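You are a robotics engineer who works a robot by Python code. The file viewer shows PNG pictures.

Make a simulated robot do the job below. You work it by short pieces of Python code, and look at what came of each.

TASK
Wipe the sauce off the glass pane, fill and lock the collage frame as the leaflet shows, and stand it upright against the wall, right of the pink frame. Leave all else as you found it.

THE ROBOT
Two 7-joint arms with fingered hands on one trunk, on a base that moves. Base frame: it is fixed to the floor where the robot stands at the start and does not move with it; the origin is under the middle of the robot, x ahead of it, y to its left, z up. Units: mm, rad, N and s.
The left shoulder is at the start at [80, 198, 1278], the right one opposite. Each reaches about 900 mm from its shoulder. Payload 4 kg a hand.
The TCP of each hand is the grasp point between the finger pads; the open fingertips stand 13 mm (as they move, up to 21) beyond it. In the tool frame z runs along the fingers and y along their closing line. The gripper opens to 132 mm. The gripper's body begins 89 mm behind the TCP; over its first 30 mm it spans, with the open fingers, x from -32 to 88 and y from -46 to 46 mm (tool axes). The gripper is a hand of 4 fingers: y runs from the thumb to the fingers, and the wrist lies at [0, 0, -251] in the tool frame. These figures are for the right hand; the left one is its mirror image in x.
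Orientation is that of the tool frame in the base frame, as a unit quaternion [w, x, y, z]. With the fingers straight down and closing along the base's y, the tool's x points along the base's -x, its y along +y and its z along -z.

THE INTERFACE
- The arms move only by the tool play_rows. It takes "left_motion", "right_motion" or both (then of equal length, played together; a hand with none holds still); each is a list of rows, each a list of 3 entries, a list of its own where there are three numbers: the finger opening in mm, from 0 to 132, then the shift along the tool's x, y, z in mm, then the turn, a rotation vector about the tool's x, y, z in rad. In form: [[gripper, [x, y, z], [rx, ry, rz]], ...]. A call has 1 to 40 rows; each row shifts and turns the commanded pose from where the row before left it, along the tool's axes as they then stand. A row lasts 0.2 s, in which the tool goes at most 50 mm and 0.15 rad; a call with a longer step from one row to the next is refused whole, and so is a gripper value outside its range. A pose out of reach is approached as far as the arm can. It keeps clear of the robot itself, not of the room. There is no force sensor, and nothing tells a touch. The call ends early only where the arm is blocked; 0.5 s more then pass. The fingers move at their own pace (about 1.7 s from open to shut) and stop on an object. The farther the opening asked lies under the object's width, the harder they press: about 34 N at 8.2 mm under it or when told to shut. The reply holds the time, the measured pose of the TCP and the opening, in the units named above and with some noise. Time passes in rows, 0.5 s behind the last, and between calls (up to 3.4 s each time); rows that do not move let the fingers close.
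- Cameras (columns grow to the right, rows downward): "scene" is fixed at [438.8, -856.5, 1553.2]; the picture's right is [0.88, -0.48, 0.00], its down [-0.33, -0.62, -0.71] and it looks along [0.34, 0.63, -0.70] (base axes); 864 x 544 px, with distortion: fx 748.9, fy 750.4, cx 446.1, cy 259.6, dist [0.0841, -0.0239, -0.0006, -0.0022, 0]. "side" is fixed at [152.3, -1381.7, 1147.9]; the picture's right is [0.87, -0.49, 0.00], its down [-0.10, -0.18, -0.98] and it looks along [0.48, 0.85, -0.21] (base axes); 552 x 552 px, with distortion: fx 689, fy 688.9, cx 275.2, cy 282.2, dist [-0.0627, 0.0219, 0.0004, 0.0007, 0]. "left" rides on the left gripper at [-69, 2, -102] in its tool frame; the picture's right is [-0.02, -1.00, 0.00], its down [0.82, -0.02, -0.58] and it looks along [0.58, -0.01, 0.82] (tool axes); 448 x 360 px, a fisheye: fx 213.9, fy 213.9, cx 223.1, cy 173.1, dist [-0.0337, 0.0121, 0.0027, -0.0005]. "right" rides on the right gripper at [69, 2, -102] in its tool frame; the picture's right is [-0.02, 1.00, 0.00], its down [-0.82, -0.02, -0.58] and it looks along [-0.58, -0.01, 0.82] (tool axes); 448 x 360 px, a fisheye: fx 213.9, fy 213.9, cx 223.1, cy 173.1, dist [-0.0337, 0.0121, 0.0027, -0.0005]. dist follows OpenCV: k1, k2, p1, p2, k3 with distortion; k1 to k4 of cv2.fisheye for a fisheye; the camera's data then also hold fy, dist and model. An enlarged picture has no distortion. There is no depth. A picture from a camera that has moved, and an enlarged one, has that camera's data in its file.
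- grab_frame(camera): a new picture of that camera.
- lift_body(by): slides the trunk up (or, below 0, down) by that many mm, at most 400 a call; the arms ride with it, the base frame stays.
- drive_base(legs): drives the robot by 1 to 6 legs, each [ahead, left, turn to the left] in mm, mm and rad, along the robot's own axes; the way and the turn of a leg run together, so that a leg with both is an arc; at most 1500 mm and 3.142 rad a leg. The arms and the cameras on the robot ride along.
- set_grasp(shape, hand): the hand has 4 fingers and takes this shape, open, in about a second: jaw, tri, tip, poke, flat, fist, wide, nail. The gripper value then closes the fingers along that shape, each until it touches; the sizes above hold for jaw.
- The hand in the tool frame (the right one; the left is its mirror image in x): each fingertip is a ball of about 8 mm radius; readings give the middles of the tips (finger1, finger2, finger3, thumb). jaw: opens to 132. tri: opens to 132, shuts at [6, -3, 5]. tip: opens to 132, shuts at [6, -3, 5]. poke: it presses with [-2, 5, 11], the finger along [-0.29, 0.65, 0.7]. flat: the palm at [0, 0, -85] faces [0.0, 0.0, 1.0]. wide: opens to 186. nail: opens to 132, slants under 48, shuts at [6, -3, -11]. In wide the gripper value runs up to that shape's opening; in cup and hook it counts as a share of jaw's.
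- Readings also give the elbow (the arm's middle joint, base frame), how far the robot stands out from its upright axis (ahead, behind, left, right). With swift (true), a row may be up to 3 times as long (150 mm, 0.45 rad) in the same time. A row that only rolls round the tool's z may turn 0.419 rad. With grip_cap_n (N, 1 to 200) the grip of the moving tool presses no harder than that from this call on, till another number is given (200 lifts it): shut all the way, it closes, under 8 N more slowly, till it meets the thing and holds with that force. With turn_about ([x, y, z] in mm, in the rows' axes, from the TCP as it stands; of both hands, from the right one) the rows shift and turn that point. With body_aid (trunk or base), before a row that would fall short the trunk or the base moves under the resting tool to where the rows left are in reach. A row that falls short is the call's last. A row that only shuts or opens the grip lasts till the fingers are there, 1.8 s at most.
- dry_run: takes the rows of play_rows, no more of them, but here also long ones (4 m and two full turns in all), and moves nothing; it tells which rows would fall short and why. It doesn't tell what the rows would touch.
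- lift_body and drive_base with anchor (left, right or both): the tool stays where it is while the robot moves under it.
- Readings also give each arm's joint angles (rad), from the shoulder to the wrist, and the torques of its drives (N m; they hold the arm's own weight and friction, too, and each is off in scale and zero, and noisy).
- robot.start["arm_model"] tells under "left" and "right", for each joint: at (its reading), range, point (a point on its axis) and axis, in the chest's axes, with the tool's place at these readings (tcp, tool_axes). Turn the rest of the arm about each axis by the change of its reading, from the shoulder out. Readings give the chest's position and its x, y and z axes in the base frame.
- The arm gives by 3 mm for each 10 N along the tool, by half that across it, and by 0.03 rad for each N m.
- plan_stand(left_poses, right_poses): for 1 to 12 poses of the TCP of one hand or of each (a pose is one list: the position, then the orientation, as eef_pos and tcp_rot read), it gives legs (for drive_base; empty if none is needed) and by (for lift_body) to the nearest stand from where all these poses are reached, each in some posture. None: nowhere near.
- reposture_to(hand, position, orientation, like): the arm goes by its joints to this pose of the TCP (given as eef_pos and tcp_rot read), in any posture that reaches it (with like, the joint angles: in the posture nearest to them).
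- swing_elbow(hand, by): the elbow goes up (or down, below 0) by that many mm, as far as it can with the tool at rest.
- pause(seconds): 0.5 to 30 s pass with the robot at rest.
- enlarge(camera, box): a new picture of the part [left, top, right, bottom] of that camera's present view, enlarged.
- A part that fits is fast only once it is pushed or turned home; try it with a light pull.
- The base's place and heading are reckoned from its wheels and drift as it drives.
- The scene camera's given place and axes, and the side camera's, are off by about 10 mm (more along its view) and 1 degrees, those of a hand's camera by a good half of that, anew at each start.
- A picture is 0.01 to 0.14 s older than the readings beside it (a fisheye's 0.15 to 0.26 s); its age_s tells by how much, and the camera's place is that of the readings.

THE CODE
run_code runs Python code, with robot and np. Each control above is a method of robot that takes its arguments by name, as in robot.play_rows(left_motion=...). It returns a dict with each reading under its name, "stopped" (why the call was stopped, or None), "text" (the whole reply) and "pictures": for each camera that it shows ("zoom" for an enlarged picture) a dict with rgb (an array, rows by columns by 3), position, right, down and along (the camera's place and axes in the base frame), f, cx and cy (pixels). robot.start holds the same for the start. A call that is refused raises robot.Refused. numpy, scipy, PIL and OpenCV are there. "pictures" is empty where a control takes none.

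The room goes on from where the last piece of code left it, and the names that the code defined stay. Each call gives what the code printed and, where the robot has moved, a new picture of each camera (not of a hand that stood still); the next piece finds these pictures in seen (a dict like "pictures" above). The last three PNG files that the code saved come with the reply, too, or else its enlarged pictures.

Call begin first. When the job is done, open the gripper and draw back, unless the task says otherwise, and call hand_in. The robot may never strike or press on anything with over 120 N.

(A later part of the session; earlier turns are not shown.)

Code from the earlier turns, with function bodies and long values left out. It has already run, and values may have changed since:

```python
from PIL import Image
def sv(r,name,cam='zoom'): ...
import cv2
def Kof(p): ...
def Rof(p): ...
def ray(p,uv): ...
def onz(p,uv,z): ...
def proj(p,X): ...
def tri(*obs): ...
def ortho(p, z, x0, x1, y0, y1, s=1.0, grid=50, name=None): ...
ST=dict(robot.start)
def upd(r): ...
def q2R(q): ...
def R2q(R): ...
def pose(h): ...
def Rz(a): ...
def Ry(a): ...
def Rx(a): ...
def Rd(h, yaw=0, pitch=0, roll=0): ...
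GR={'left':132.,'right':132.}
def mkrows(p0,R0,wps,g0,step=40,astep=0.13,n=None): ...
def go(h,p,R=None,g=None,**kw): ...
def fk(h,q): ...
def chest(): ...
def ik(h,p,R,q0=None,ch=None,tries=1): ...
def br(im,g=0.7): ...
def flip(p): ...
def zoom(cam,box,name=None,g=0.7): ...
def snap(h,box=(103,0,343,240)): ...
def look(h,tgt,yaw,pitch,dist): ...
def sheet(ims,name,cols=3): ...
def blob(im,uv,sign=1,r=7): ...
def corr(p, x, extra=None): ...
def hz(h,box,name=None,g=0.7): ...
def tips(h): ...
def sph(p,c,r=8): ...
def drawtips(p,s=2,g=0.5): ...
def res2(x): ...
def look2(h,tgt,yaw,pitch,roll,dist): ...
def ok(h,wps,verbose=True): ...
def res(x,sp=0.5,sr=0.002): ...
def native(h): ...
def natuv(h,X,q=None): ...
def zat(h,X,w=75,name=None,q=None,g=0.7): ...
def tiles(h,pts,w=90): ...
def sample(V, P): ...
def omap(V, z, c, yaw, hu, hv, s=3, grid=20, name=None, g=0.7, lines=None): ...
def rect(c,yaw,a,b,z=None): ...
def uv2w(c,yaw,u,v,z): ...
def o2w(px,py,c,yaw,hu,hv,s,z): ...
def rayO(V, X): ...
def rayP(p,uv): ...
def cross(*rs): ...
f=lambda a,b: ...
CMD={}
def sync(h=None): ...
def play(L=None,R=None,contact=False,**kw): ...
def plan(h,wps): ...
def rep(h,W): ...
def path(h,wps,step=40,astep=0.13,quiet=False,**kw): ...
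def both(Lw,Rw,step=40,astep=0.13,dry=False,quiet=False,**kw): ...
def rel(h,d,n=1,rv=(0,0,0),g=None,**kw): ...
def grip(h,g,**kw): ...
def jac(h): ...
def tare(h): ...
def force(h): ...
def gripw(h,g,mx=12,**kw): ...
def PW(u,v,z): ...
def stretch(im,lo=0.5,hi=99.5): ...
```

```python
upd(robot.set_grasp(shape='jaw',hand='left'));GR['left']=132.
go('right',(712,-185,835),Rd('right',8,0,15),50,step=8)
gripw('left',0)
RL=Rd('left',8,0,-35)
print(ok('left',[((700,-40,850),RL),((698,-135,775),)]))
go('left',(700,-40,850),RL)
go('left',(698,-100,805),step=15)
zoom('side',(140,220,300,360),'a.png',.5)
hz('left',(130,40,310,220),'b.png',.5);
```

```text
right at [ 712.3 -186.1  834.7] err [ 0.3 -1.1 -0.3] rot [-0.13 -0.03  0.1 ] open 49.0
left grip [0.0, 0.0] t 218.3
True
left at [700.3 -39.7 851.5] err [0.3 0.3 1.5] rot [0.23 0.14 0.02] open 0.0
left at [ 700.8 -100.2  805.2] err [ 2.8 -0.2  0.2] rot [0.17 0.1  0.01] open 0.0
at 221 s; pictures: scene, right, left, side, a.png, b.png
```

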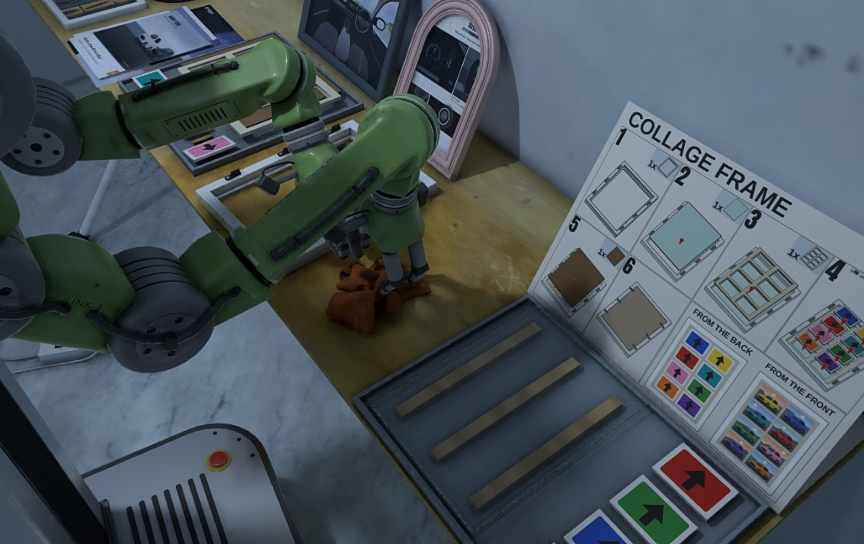

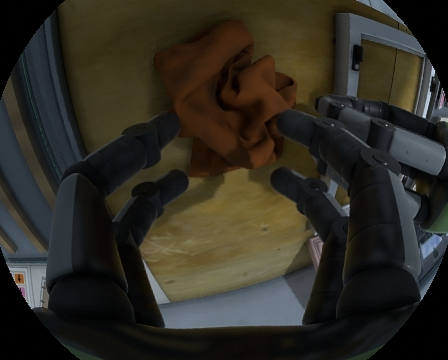

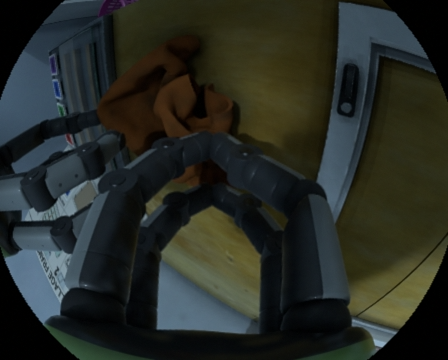

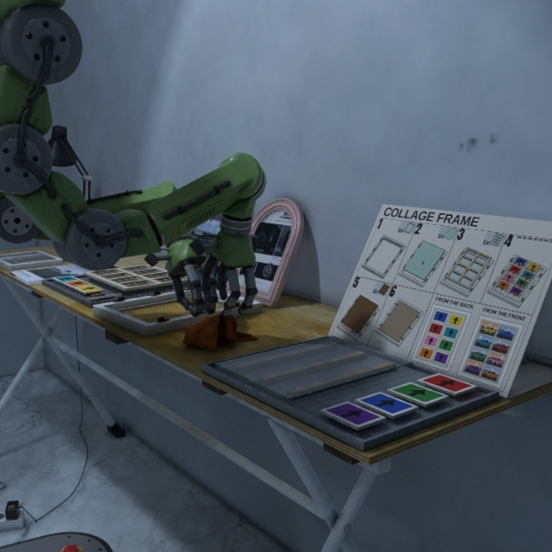

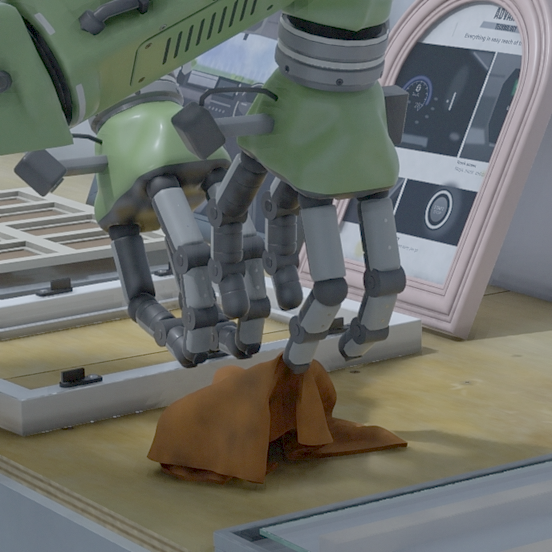

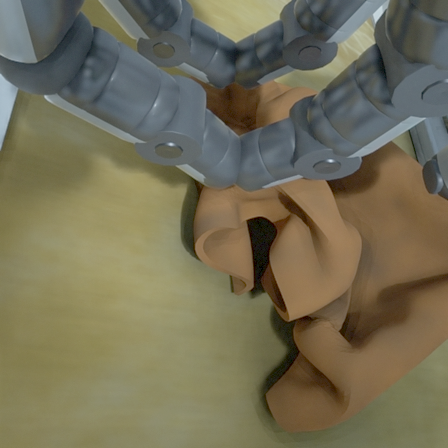

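```python
go('right',(712,-200,845),step=8)
go('left',(700,-142,795),Rd('left',8,0,-25),step=10);tare('left')
for z in np.arange(785,762,-2.):
    go('left',(700,-148,z),contact=True,quiet=True);F=force('left');print(z,pose('left')[0],F)
    if F[2]>7: break
tare('right')
for i in range(6):
    rel('right',(0,-8,12),2,contact=True);print(pose('right')[0],force('right'),force('left'))
zoom('side',(140,220,300,360),'a.png',.5);
```

```text
right at [ 712.8 -201.2  845.4] err [ 0.8 -1.2  0.4] rot [-0.22 -0.15  0.07] open 49.0
left at [ 701.5 -142.   794. ] err [ 1.5  0.  -1. ] rot [-0.45 -0.45  0.2 ] open 0.0
785.0 [ 699.2 -146.3  785.3] [-0.68  3.17  0.79]
783.0 [ 698.7 -145.9  781.8] [-1.24  3.01 -0.01]
781.0 [ 700.  -146.9  782. ] [-2.37  3.33  1.39]
779.0 [ 700.4 -147.5  779.9] [-1.3   1.97  1.39]
777.0 [ 699.8 -147.1  777.8] [-1.45  1.04  2.11]
775.0 [ 700.9 -147.8  775.6] [ 0.49 -0.35  1.75]
773.0 [ 699.9 -147.8  774.5] [-0.48 -0.35  2.99]
771.0 [ 700.7 -148.5  772.3] [-0.64 -2.28  3.63]
769.0 [ 700.9 -149.7  770.5] [-0.54 -2.42  3.92]
767.0 [ 701.2 -150.3  769.5] [ 0.12 -3.21  5.44]
765.0 [ 701.  -149.1  766.9] [ 0.48 -3.68  5.82]
763.0 [ 700.7 -149.1  766.2] [-0.35 -2.    8.27]
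[ 711.4 -208.3  856.5] [-0.03 -0.14  0.35] [ 0.03 -2.76  7.1 ]
[ 711.8 -217.1  868.9] [ 1.8   1.2  -0.83] [ 0.25 -3.34  7.11]
[ 711.6 -224.7  879.9] [ 0.46  1.05 -1.38] [-1.53 -2.86  9.08]
[ 711.1 -233.3  892.9] [ 0.94  2.45 -3.74] [-0.84 -4.38  8.6 ]
[ 711.2 -240.8  905.4] [ 3.63  2.44 -4.42] [-0.14 -4.24  6.73]
[ 712.5 -248.5  915. ] [ 3.87  3.9  -7.11] [ 0.08 -4.4   7.67]
at 236 s; pictures: scene, right, left, side, a.png
```

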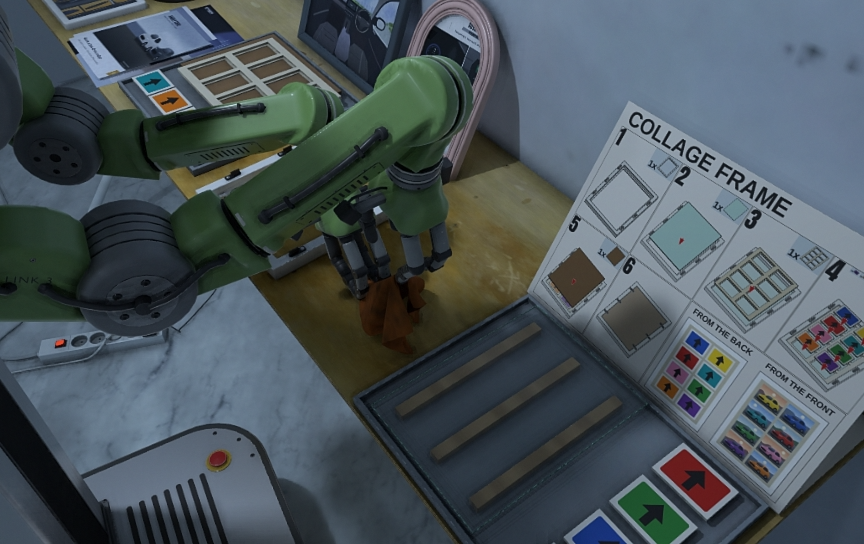

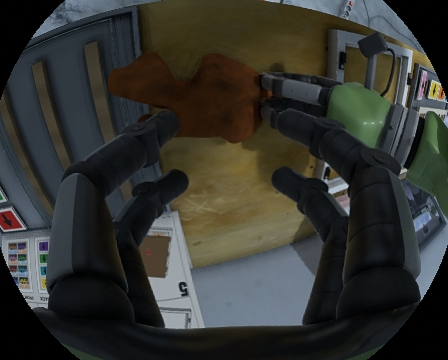

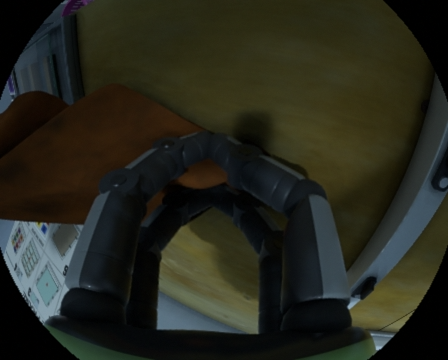

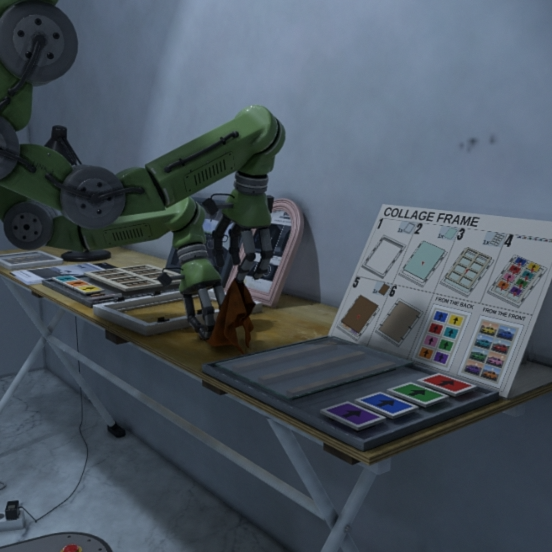

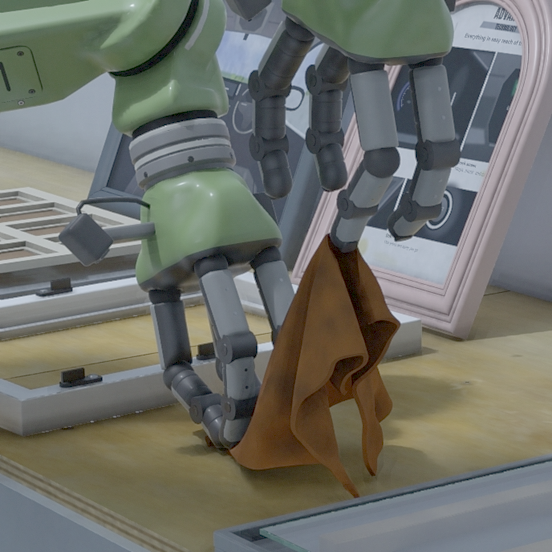

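```python
rel('right',(0,20,-20),4,contact=True);print(force('right'),force('left'))
a=zat('right',tips('right')[3],60,g=.5);
Image.fromarray(cv2.resize(br(a['rgb'],.45),None,fx=1.6,fy=1.6)).save('a.png')
zoom('side',(215,255,275,305),'b.png',.45)
zoom('scene',(355,235,455,305),'c.png',.45);
```

```text
[ 3.28  1.84 -3.6 ] [-0.15 -3.37  8.15]
at 239 s; pictures: scene, right, side, a.png, b.png, c.png
```

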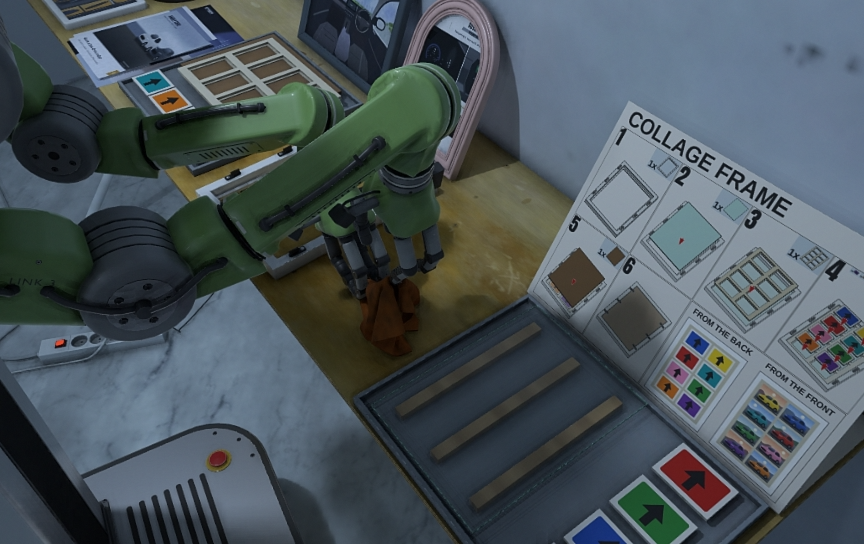

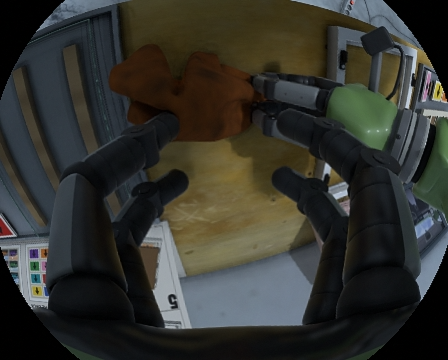

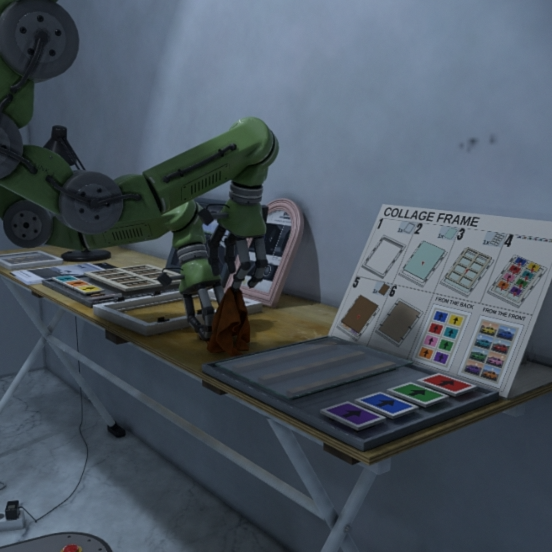

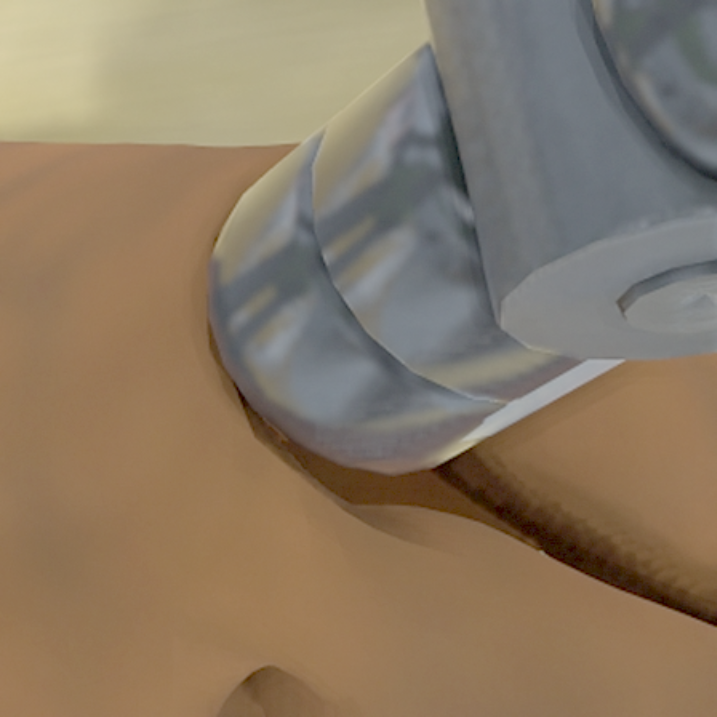

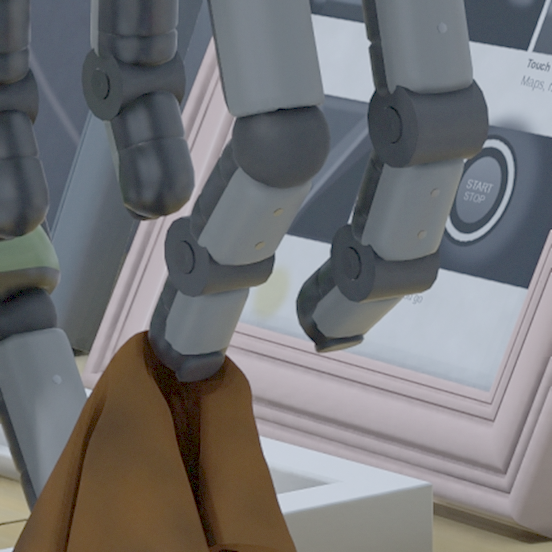

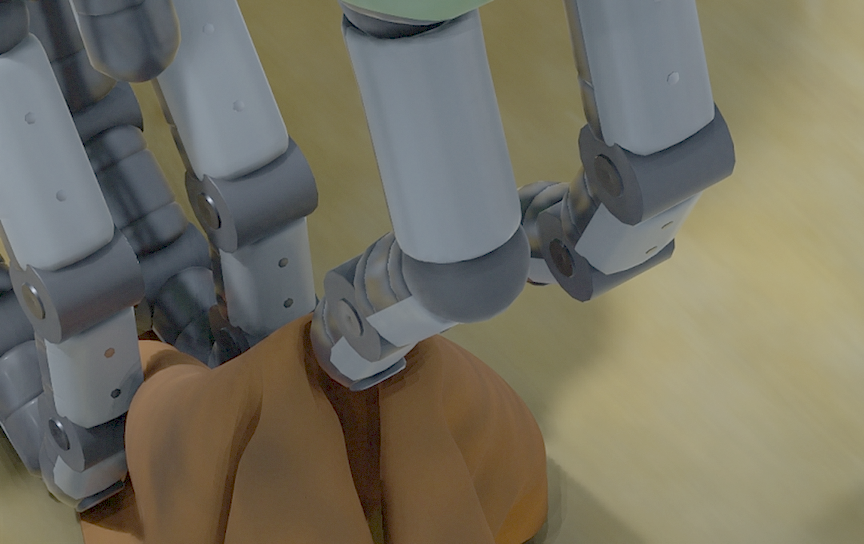

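```python
rel('left',(0,20,35),5,contact=True)
go('right',(712,-175,840),step=10)
upd(robot.set_grasp(shape='nail',hand='right'));GR['right']=132.;print(ST['right_fingertips'])
zoom('side',(160,250,300,360),'a.png',.45)
upd(robot.set_grasp(shape='jaw',hand='right'));print(ST['right_fingertips'])
zoom('side',(160,250,300,360),'b.png',.45);
```

```text
right at [ 713.9 -179.7  844.5] err [ 1.9 -4.7  4.5] rot [ 0.63 -0.29 -0.08] open 47.1
[[18.1, 63.9, 9.4], [-18.6, 65.0, 8.0], [-17.8, -73.2, 6.0], [17.7, -72.9, 5.8]]
[[18.5, 69.2, 6.7], [-17.9, 68.9, 6.6], [-17.8, -73.2, 6.0], [18.0, -73.5, 4.6]]
at 245 s; pictures: scene, right, left, side, a.png, b.png
```

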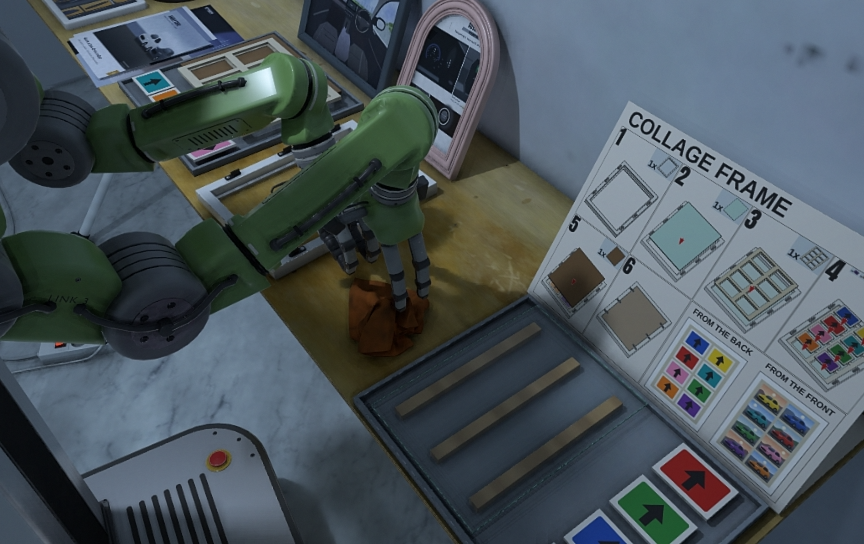

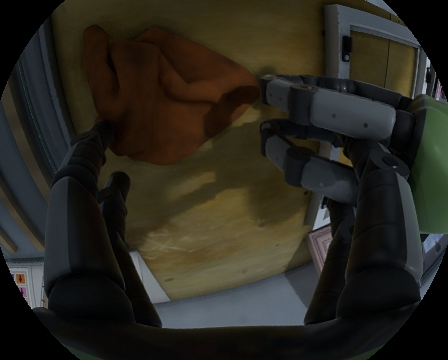

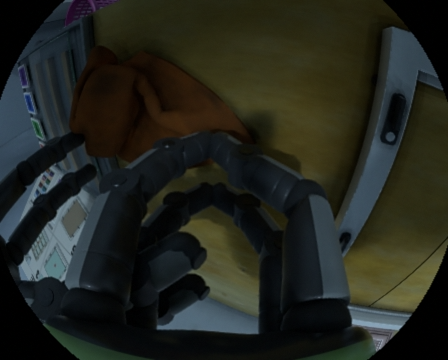

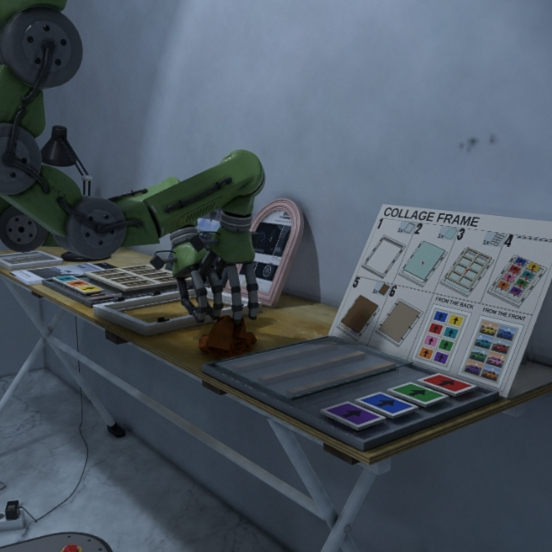

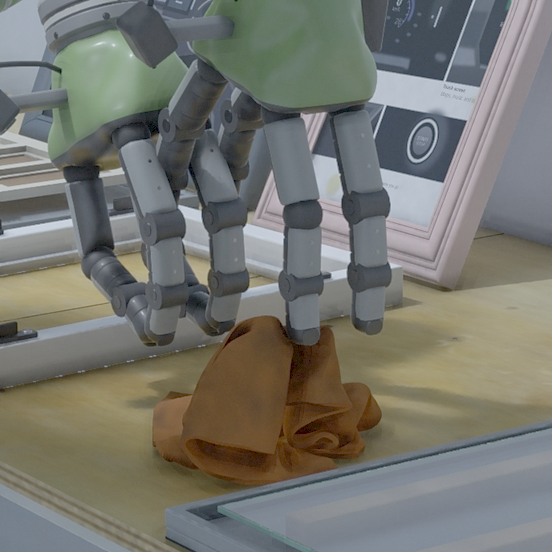

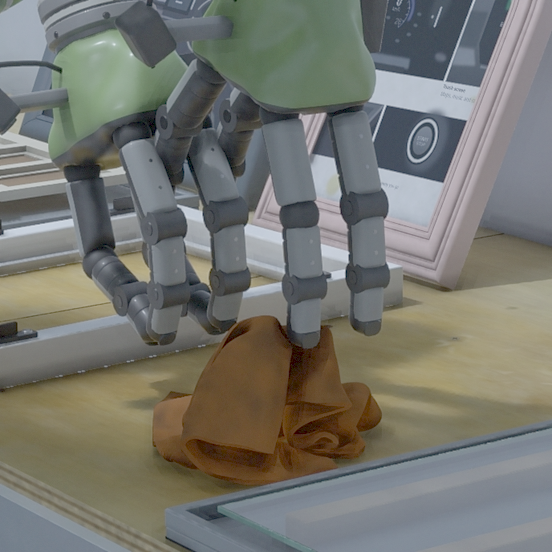

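```python
grip('right',50,contact=True)
rel('right',(0,-20,5),4,contact=True);print(pose('right')[0]-CMD['right'][0],pose('left')[0]-CMD['left'][0])
rel('left',(0,110,30),8);print(pose('left'),ST['left_fingertips'],ST['right_fingertips'])
zoom('side',(160,250,300,360),'a.png',.45);
```

```text
[ 0.37 -0.54 -0.44] [ 1.1 -0.5  0.1]
(array([700.6, -19.1, 829.5]), array([[ 0.99,  0.13,  0.06],
       [ 0.14, -0.9 , -0.42],
       [ 0.  ,  0.43, -0.9 ]])) [[-17.9, 4.4, 5.4], [18.1, 5.3, 5.7], [18.5, -3.2, 4.5], [-18.1, -3.9, 4.2]] [[18.2, 31.0, 5.1], [-18.4, 31.8, 4.7], [-17.7, -33.0, 5.1], [19.0, -34.1, 5.7]]
at 252 s; pictures: scene, right, left, side, a.png
```

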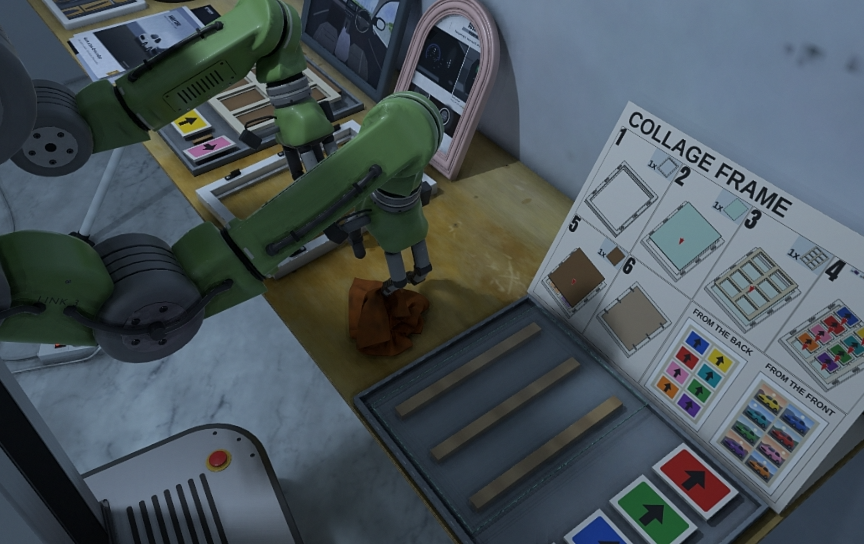

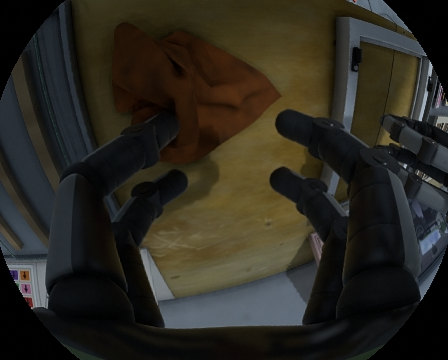

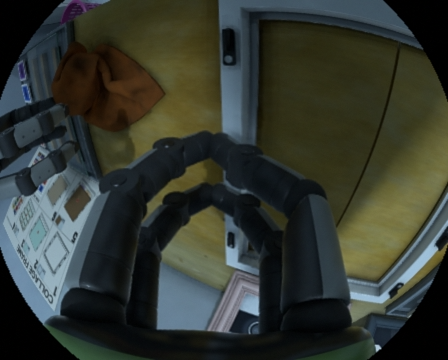

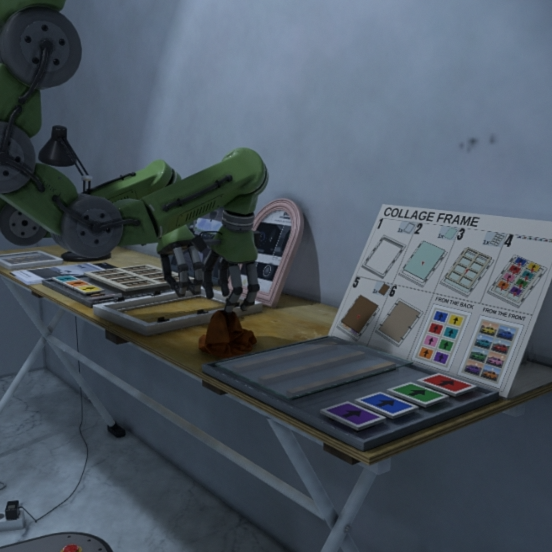

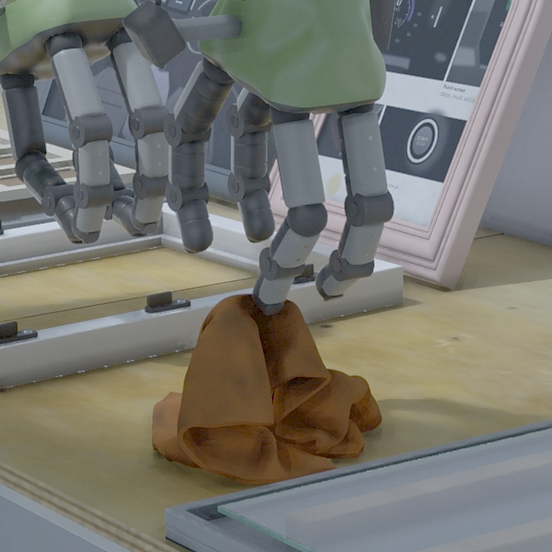

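```python
go('left',(690,120,860),Rd('left',8),132)
RR=Rd('right',8,10,12)
go('right',(715,-110,820),RR,step=10)
go('right',(715,-110,790),step=8);tare('right')
for z in np.arange(784,762,-2.):
    go('right',(715,-110,z),contact=True,quiet=True);F=force('right');print(z,tips('right')[:,2],F)
    if F[2]>10: break
rel('right',(6,-45,0),8,contact=True);print(force('right'))
rel('right',(0,-10,60),6,contact=True)
zoom('side',(160,250,300,360),'a.png',.45);
```

```text
left at [688.6 119.8 861. ] err [-1.4 -0.2  1. ] rot [0.   0.   0.15] open 131.2
right at [ 713.4 -109.7  818. ] err [-1.6  0.3 -2. ] rot [-0.01  0.26  0.  ] open 50.2
right at [ 715.9 -110.2  788.7] err [ 0.9 -0.2 -1.3] rot [-0.34 -0.17  0.16] open 50.2
784.0 [780.85 787.8  774.43 767.21] [-0.11  0.01 -0.19]
782.0 [778.46 785.41 772.02 764.8 ] [-0.26 -0.21  0.97]
780.0 [777.45 784.4  771.03 763.81] [-0.59 -0.32  1.28]
778.0 [775.85 782.8  769.43 762.21] [ 0.16 -0.37  2.49]
776.0 [775.15 782.1  768.73 761.51] [-0.89 -1.92  5.19]
774.0 [773.78 780.64 767.5  762.21] [-2.53 -3.34  9.79]
772.0 [773.32 780.18 767.16 762.05] [-2.77 -4.29 14.04]
[-2.62 -0.59 15.78]
at 264 s; pictures: scene, right, left, side, a.png
```

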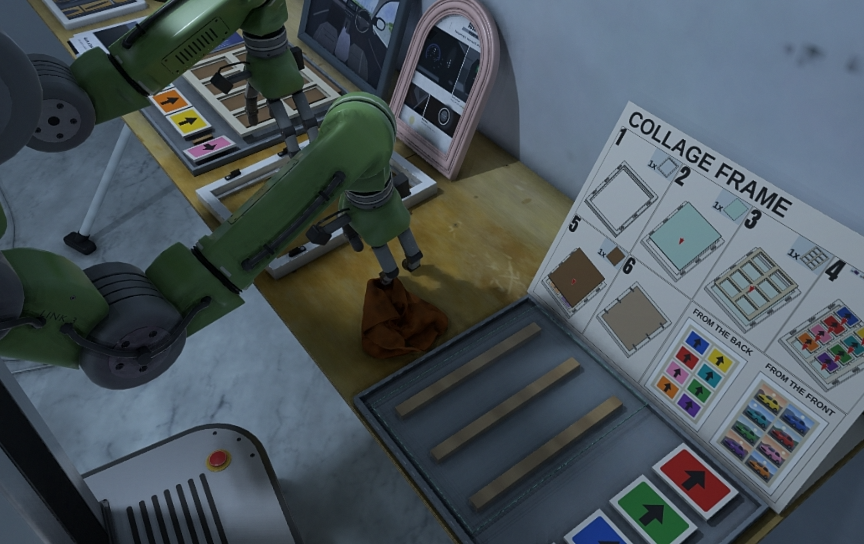

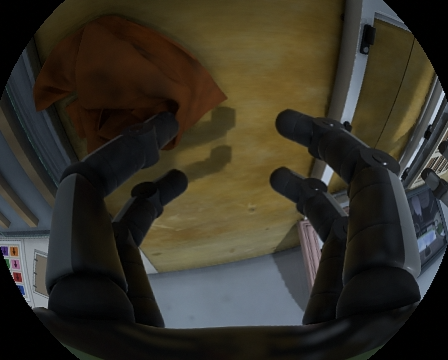

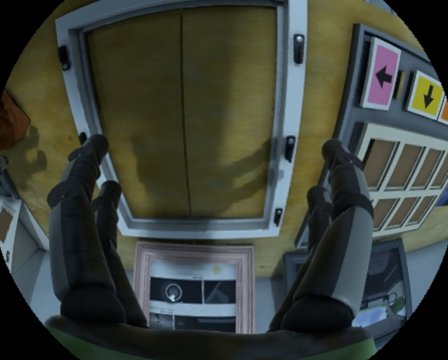

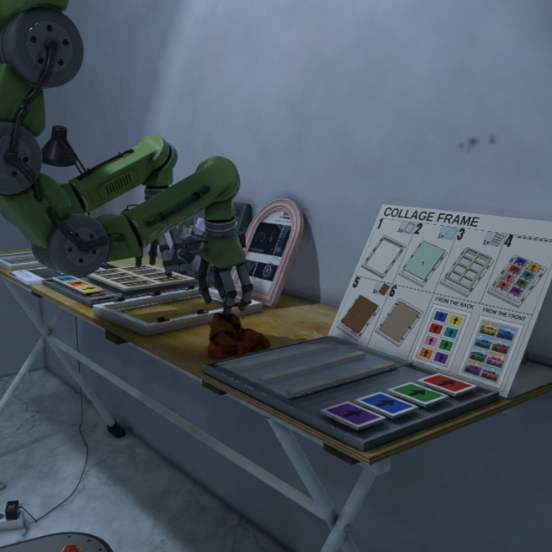

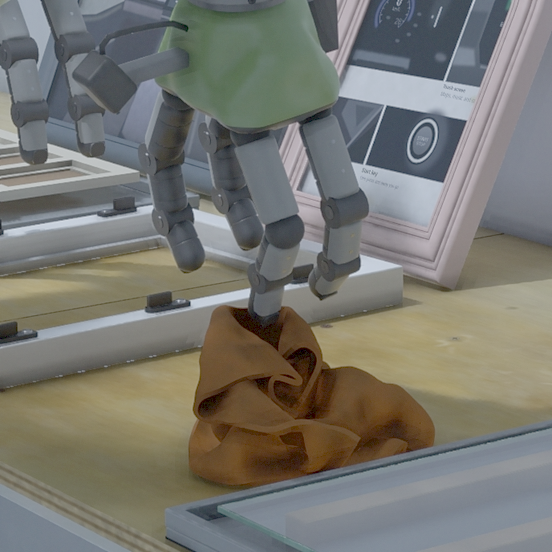

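```python
go('right',(720,-110,880),Rd('right',8,0,10),step=12)
upd(robot.lift_body(by=50));sync()
RR=Rd('right',8,0,25)
if ok('right',[((722,-130,965),RR)]): go('right',(722,-130,965),RR,45,step=12)
RL=Rd('left',-82,70)
print(ok('left',[((690,90,900),Rd('left',-82,0)),((695,-40,895),RL),((705,-150,890),)]))
print(tips('right'),ST['trunk travel left (down, up)'])
zoom('side',(140,200,320,370),'a.png',.45);
```

```text
right at [ 719.1 -109.9  878.9] err [-0.9  0.1 -1.1] rot [-0.12  0.09  0.07] open 50.2
right at [ 720.4 -130.8  966.3] err [-1.6 -0.8  1.3] rot [ 0.38 -0.09 -0.04] open 44.8
True
[[ 698.73 -105.28  974.78]
 [ 734.7   -98.17  974.97]
 [ 741.47 -152.65  949.28]
 [ 705.67 -158.75  948.9 ]] [-737.0, 103.0]
at 268 s; pictures: scene, right, left, side, a.png
```

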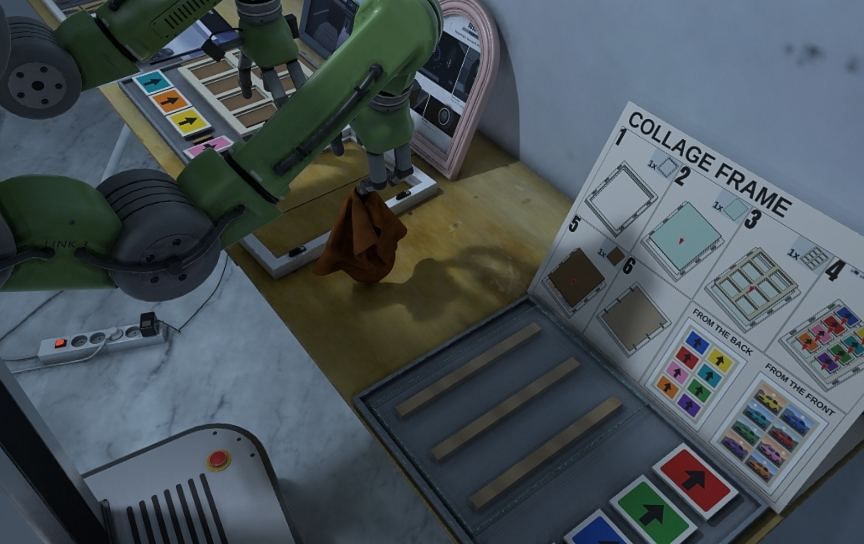

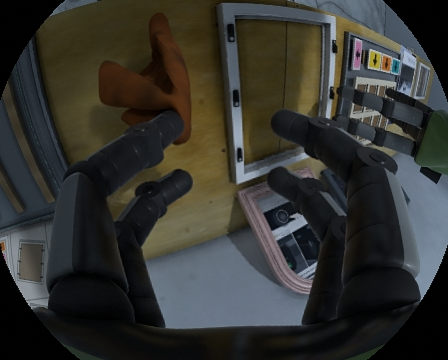

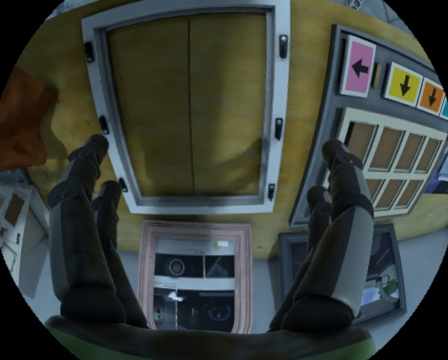

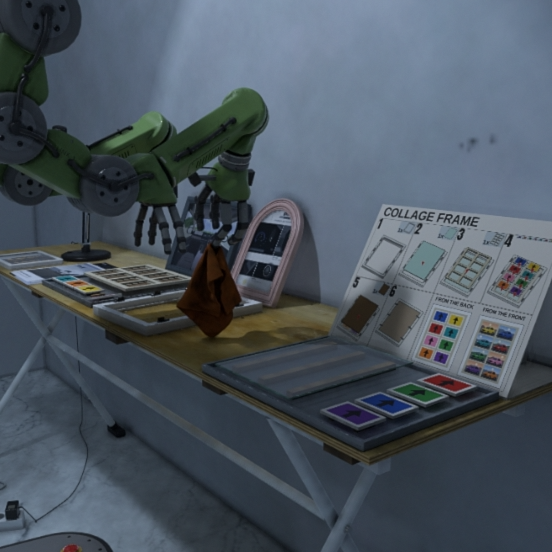

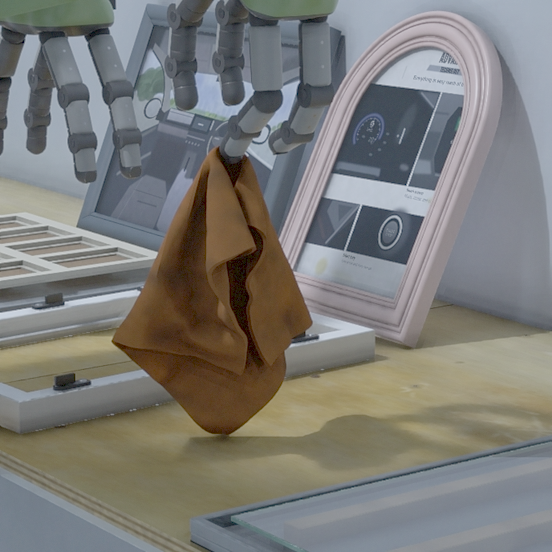

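```python
path('left',[((690,90,900),Rd('left',-82,0),110),((692,-50,900),RL)])
zoom('side',(140,200,320,370),'a.png',.45)
go('left',(705,-152,890),step=15)
zoom('side',(140,200,320,370),'b.png',.45);
```

```text
left at [691.3 -50.5 900.3] err [-0.7 -0.5  0.3] rot [-0.39  0.13 -0.29] open 108.2
left at [ 706.9 -152.9  889.7] err [ 1.9 -0.9 -0.3] rot [-0.02  0.12 -0.08] open 108.2
at 277 s; pictures: scene, left, side, a.png, b.png
```

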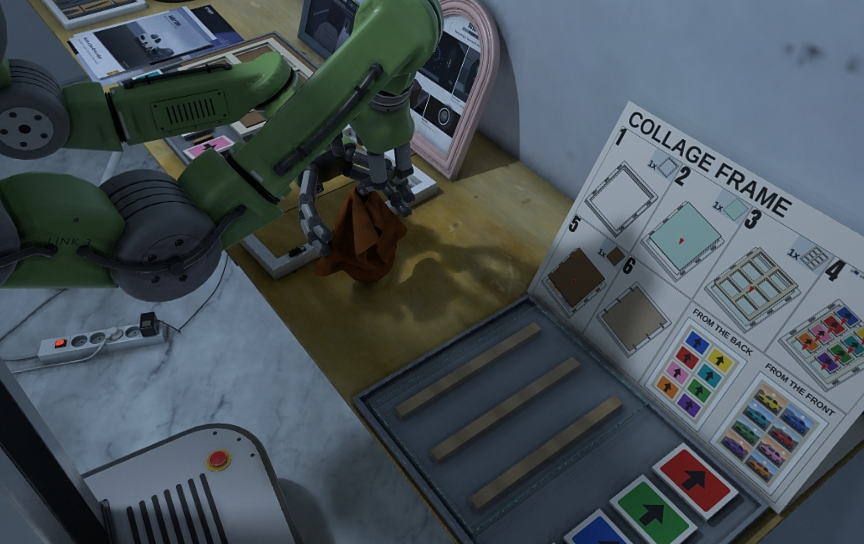

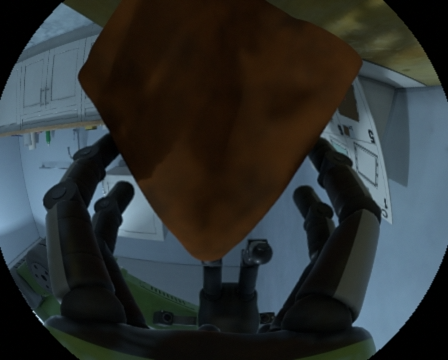

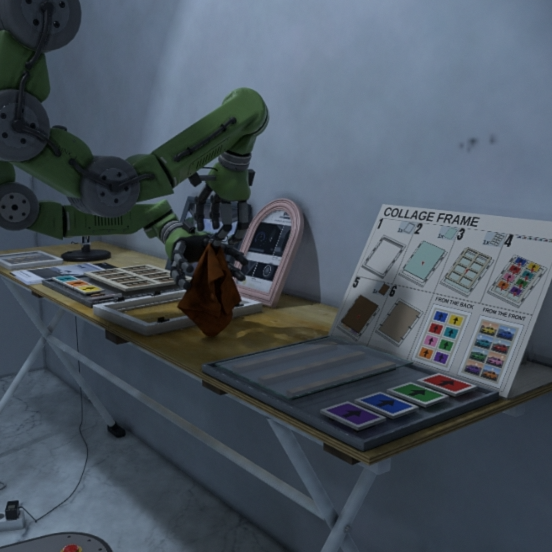

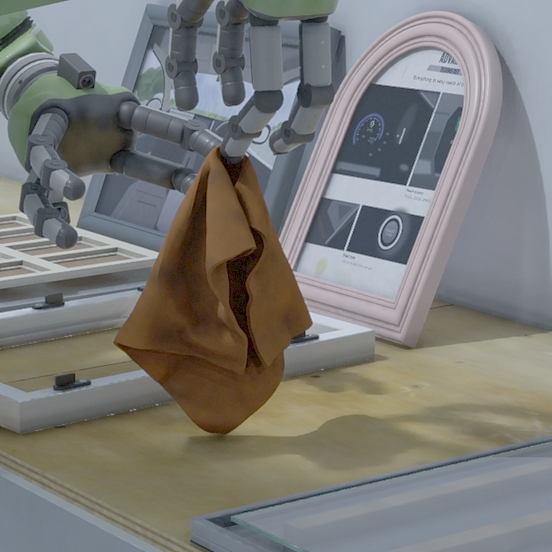

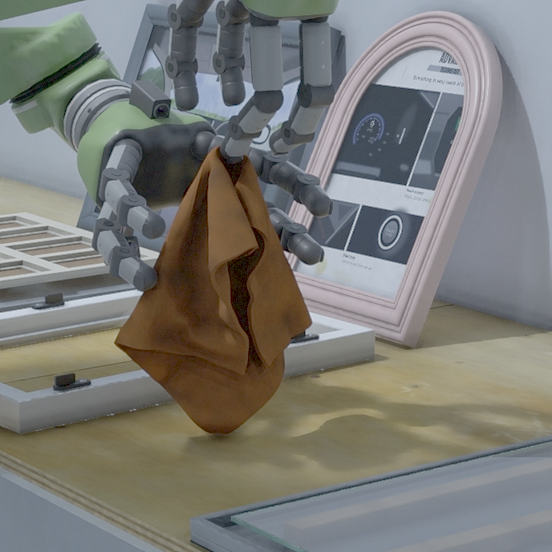

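```python
gripw('left',0)
tare('right');tare('left')
for i in range(12):
    rel('right',(0,-3,4),1,contact=True);F=force('right');print(i,pose('right')[0]-CMD['right'][0],F,force('left'),ST['left_opening'],ST['right_fingertips'][3])
    if np.linalg.norm(F)>22: break
zoom('side',(160,190,290,320),'a.png',.45);
```

```text
left grip [79.3, 59.8, 38.6, 17.7, 0.0, 0.0] t 282.4
0 [0.1  0.1  0.45] [-0.67 -0.37 -0.34] [-0.51 -0.11  1.5 ] 0.0 [17.8, -31.0, 5.3]
1 [-0.7  -0.4   0.75] [ 0.46  1.73 -2.94] [-0.6   0.78  2.97] 0.0 [19.1, -32.5, 6.0]
2 [-0.6  -1.3  -0.65] [ 0.58  2.09 -5.56] [-0.13 -0.23  4.37] 0.0 [19.1, -32.5, 6.0]
3 [-0.5   1.   -2.15] [-0.14  2.23 -7.48] [ 0.15 -2.19  6.37] 0.0 [19.3, -33.1, 4.8]
4 [-0.5   0.2  -1.75] [  0.48   4.73 -11.74] [-0.85 -1.81  9.27] 0.0 [19.3, -33.1, 4.8]
5 [-0.2  -0.6  -0.15] [-0.4  -0.49  0.67] [-0.74  1.2   0.3 ] 0.0 [20.1, -28.2, 5.4]
6 [-1.2  -0.9  -0.35] [-1.44 -1.01  0.86] [-0.75  0.6   0.15] 0.0 [19.5, -29.8, 5.1]
7 [-0.7  -1.1  -0.55] [ 0.14 -0.06  0.53] [-0.21 -0.31 -0.2 ] 0.0 [19.5, -29.8, 5.1]
8 [-0.1  -1.2  -0.05] [0.5  0.53 0.16] [-1.05  2.42  0.76] 0.0 [19.5, -29.8, 5.1]
9 [-0.1  -0.3   0.75] [ 3.63  2.55 -0.99] [-0.56  0.53  0.1 ] 0.0 [19.5, -29.8, 5.1]
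10 [-0.6  -1.7   2.55] [ 0.99  0.73 -0.11] [-0.3   0.4   0.15] 0.0 [19.5, -29.8, 5.1]
11 [-0.6  -0.5   0.85] [1.17 0.85 0.25] [-0.41  0.39  0.11] 0.0 [19.5, -29.8, 5.1]
at 290 s; pictures: scene, right, left, side, a.png
```

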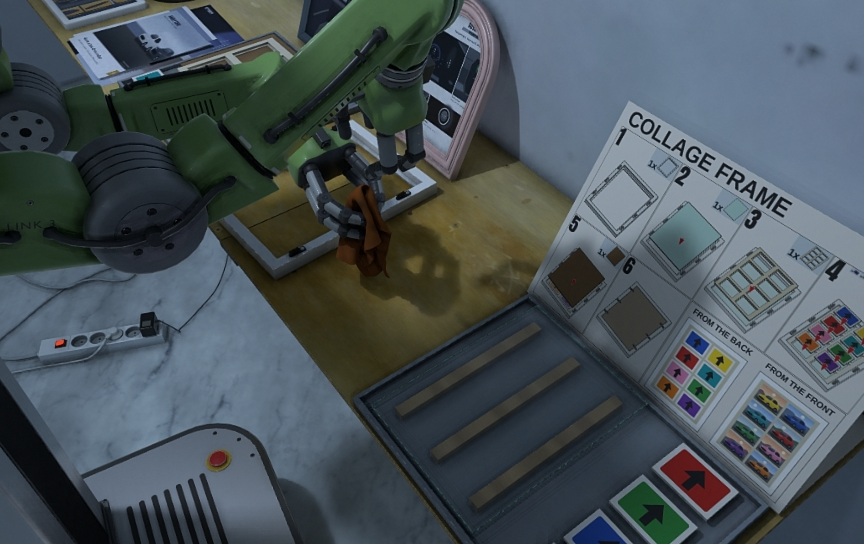

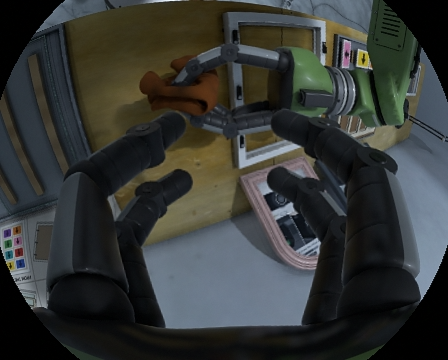

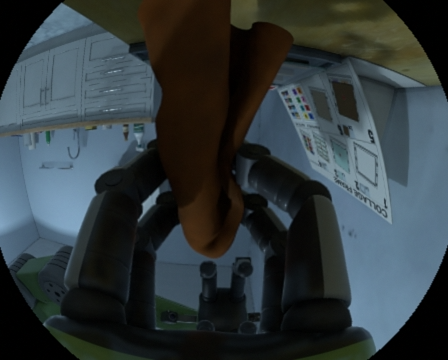

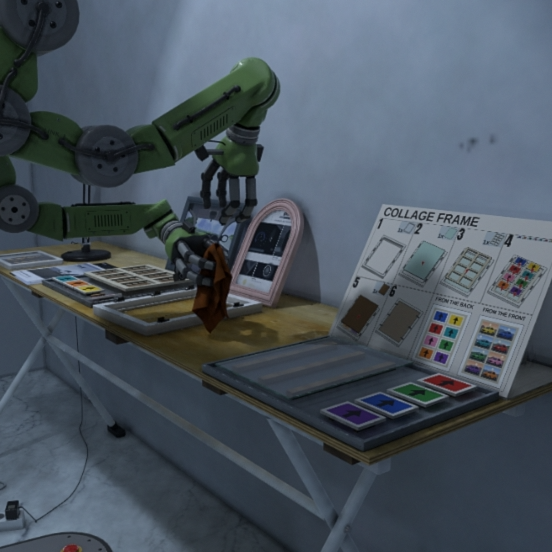

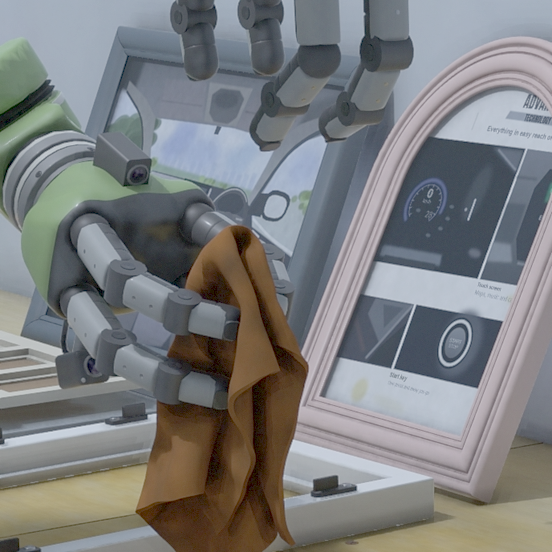

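```python
go('right',(700,-400,930),Rd('right',8),132)
go('left',(690,-160,890),Rd('left',-82,25),astep=.08)
path('left',[((690,-160,850),),((705,-152,820),),((720,-148,795),Rd('left',-82,10))],step=8,astep=.05)
gripw('left',90)
go('left',(715,-140,870),step=12)
zoom('side',(140,240,300,380),'a.png',.5);
```

```text
right at [ 700.5 -400.9  931.5] err [ 0.5 -0.9  1.5] rot [-0.12  0.11 -0.2 ] open 130.7
left at [ 688.7 -161.4  890.4] err [-1.3 -1.4  0.4] rot [ 0.28 -0.    0.14] open 0.0
left at [ 720.8 -148.9  795.8] err [ 0.8 -0.9  0.8] rot [-0.24 -0.1   0.39] open 0.0
left grip [91.2, 91.5, 91.5] t 304.4
left at [ 714.1 -139.2  870.8] err [-0.9  0.8  0.8] rot [-0.11 -0.09  0.24] open 91.5
at 306 s; pictures: scene, right, left, side, a.png
```

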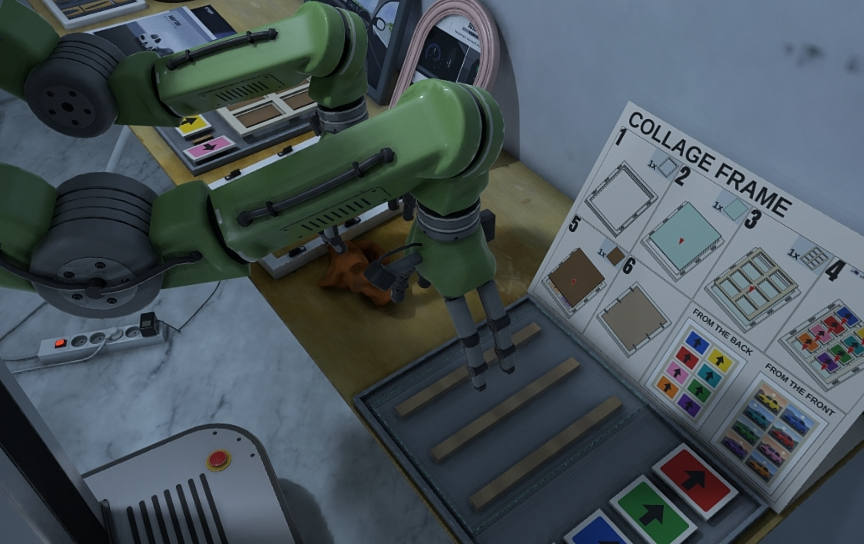

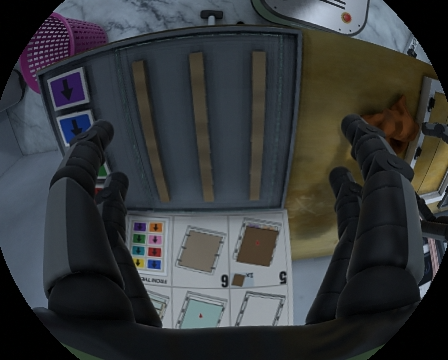

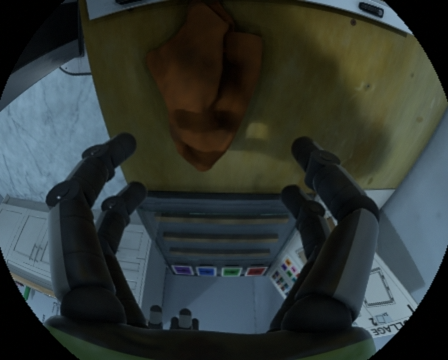

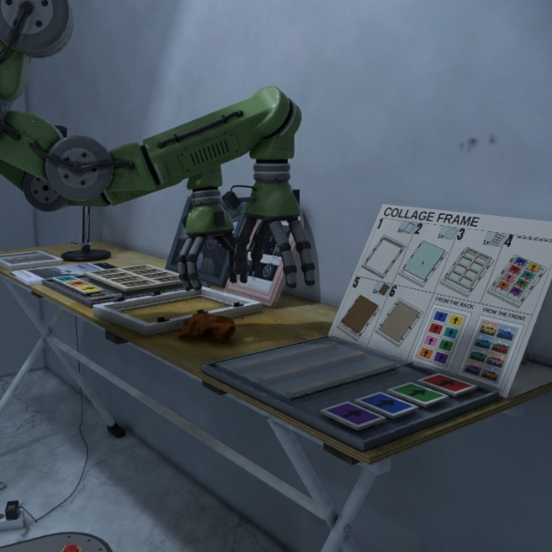

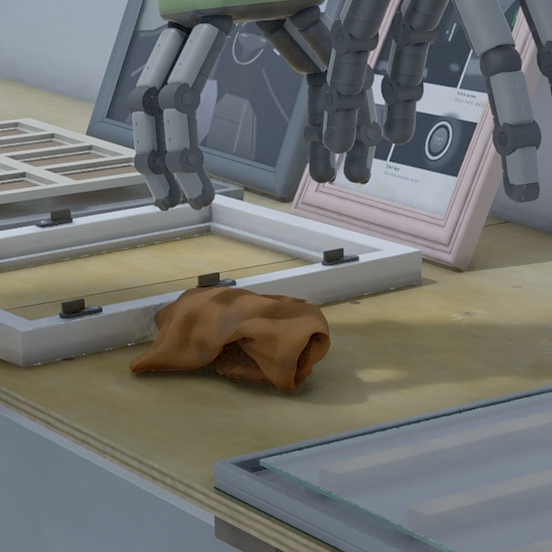

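```python
go('left',(720,60,900),Rd('left',12,-12),132)
upd(robot.set_grasp(shape='wide',hand='right')); upd(robot.set_grasp(shape='wide',hand='left')); GR['left']=GR['right']=186.
go('right',(775,-420,890),Rd('right',8,-15));upd(robot.pause(seconds=.5))
P2=tiles('right',rect((775,-430,770),8,300,230),130)
im=omap(P2,773,(775,-430),8,160,130,2.6,g=0.8);Image.fromarray(im).save('a.png')
F1=tiles('left',rect((715,90,773),12,340,300),100)
omap(F1,773.5,(715,90),12,180,250,2.6,name='b.png',g=0.8);print(F1['position'])
```

```text
left at [718.7  60.7 899.9] err [-1.3  0.7 -0.1] rot [-0.2  -0.13  0.26] open 131.9
right at [ 773.9 -419.   891.5] err [-1.1  1.   1.5] rot [ 0.11 -0.02 -0.15] open 186.0
[ 667.9    53.53 1014.14]
at 313 s; pictures: scene, right, left, side, a.png, b.png
```

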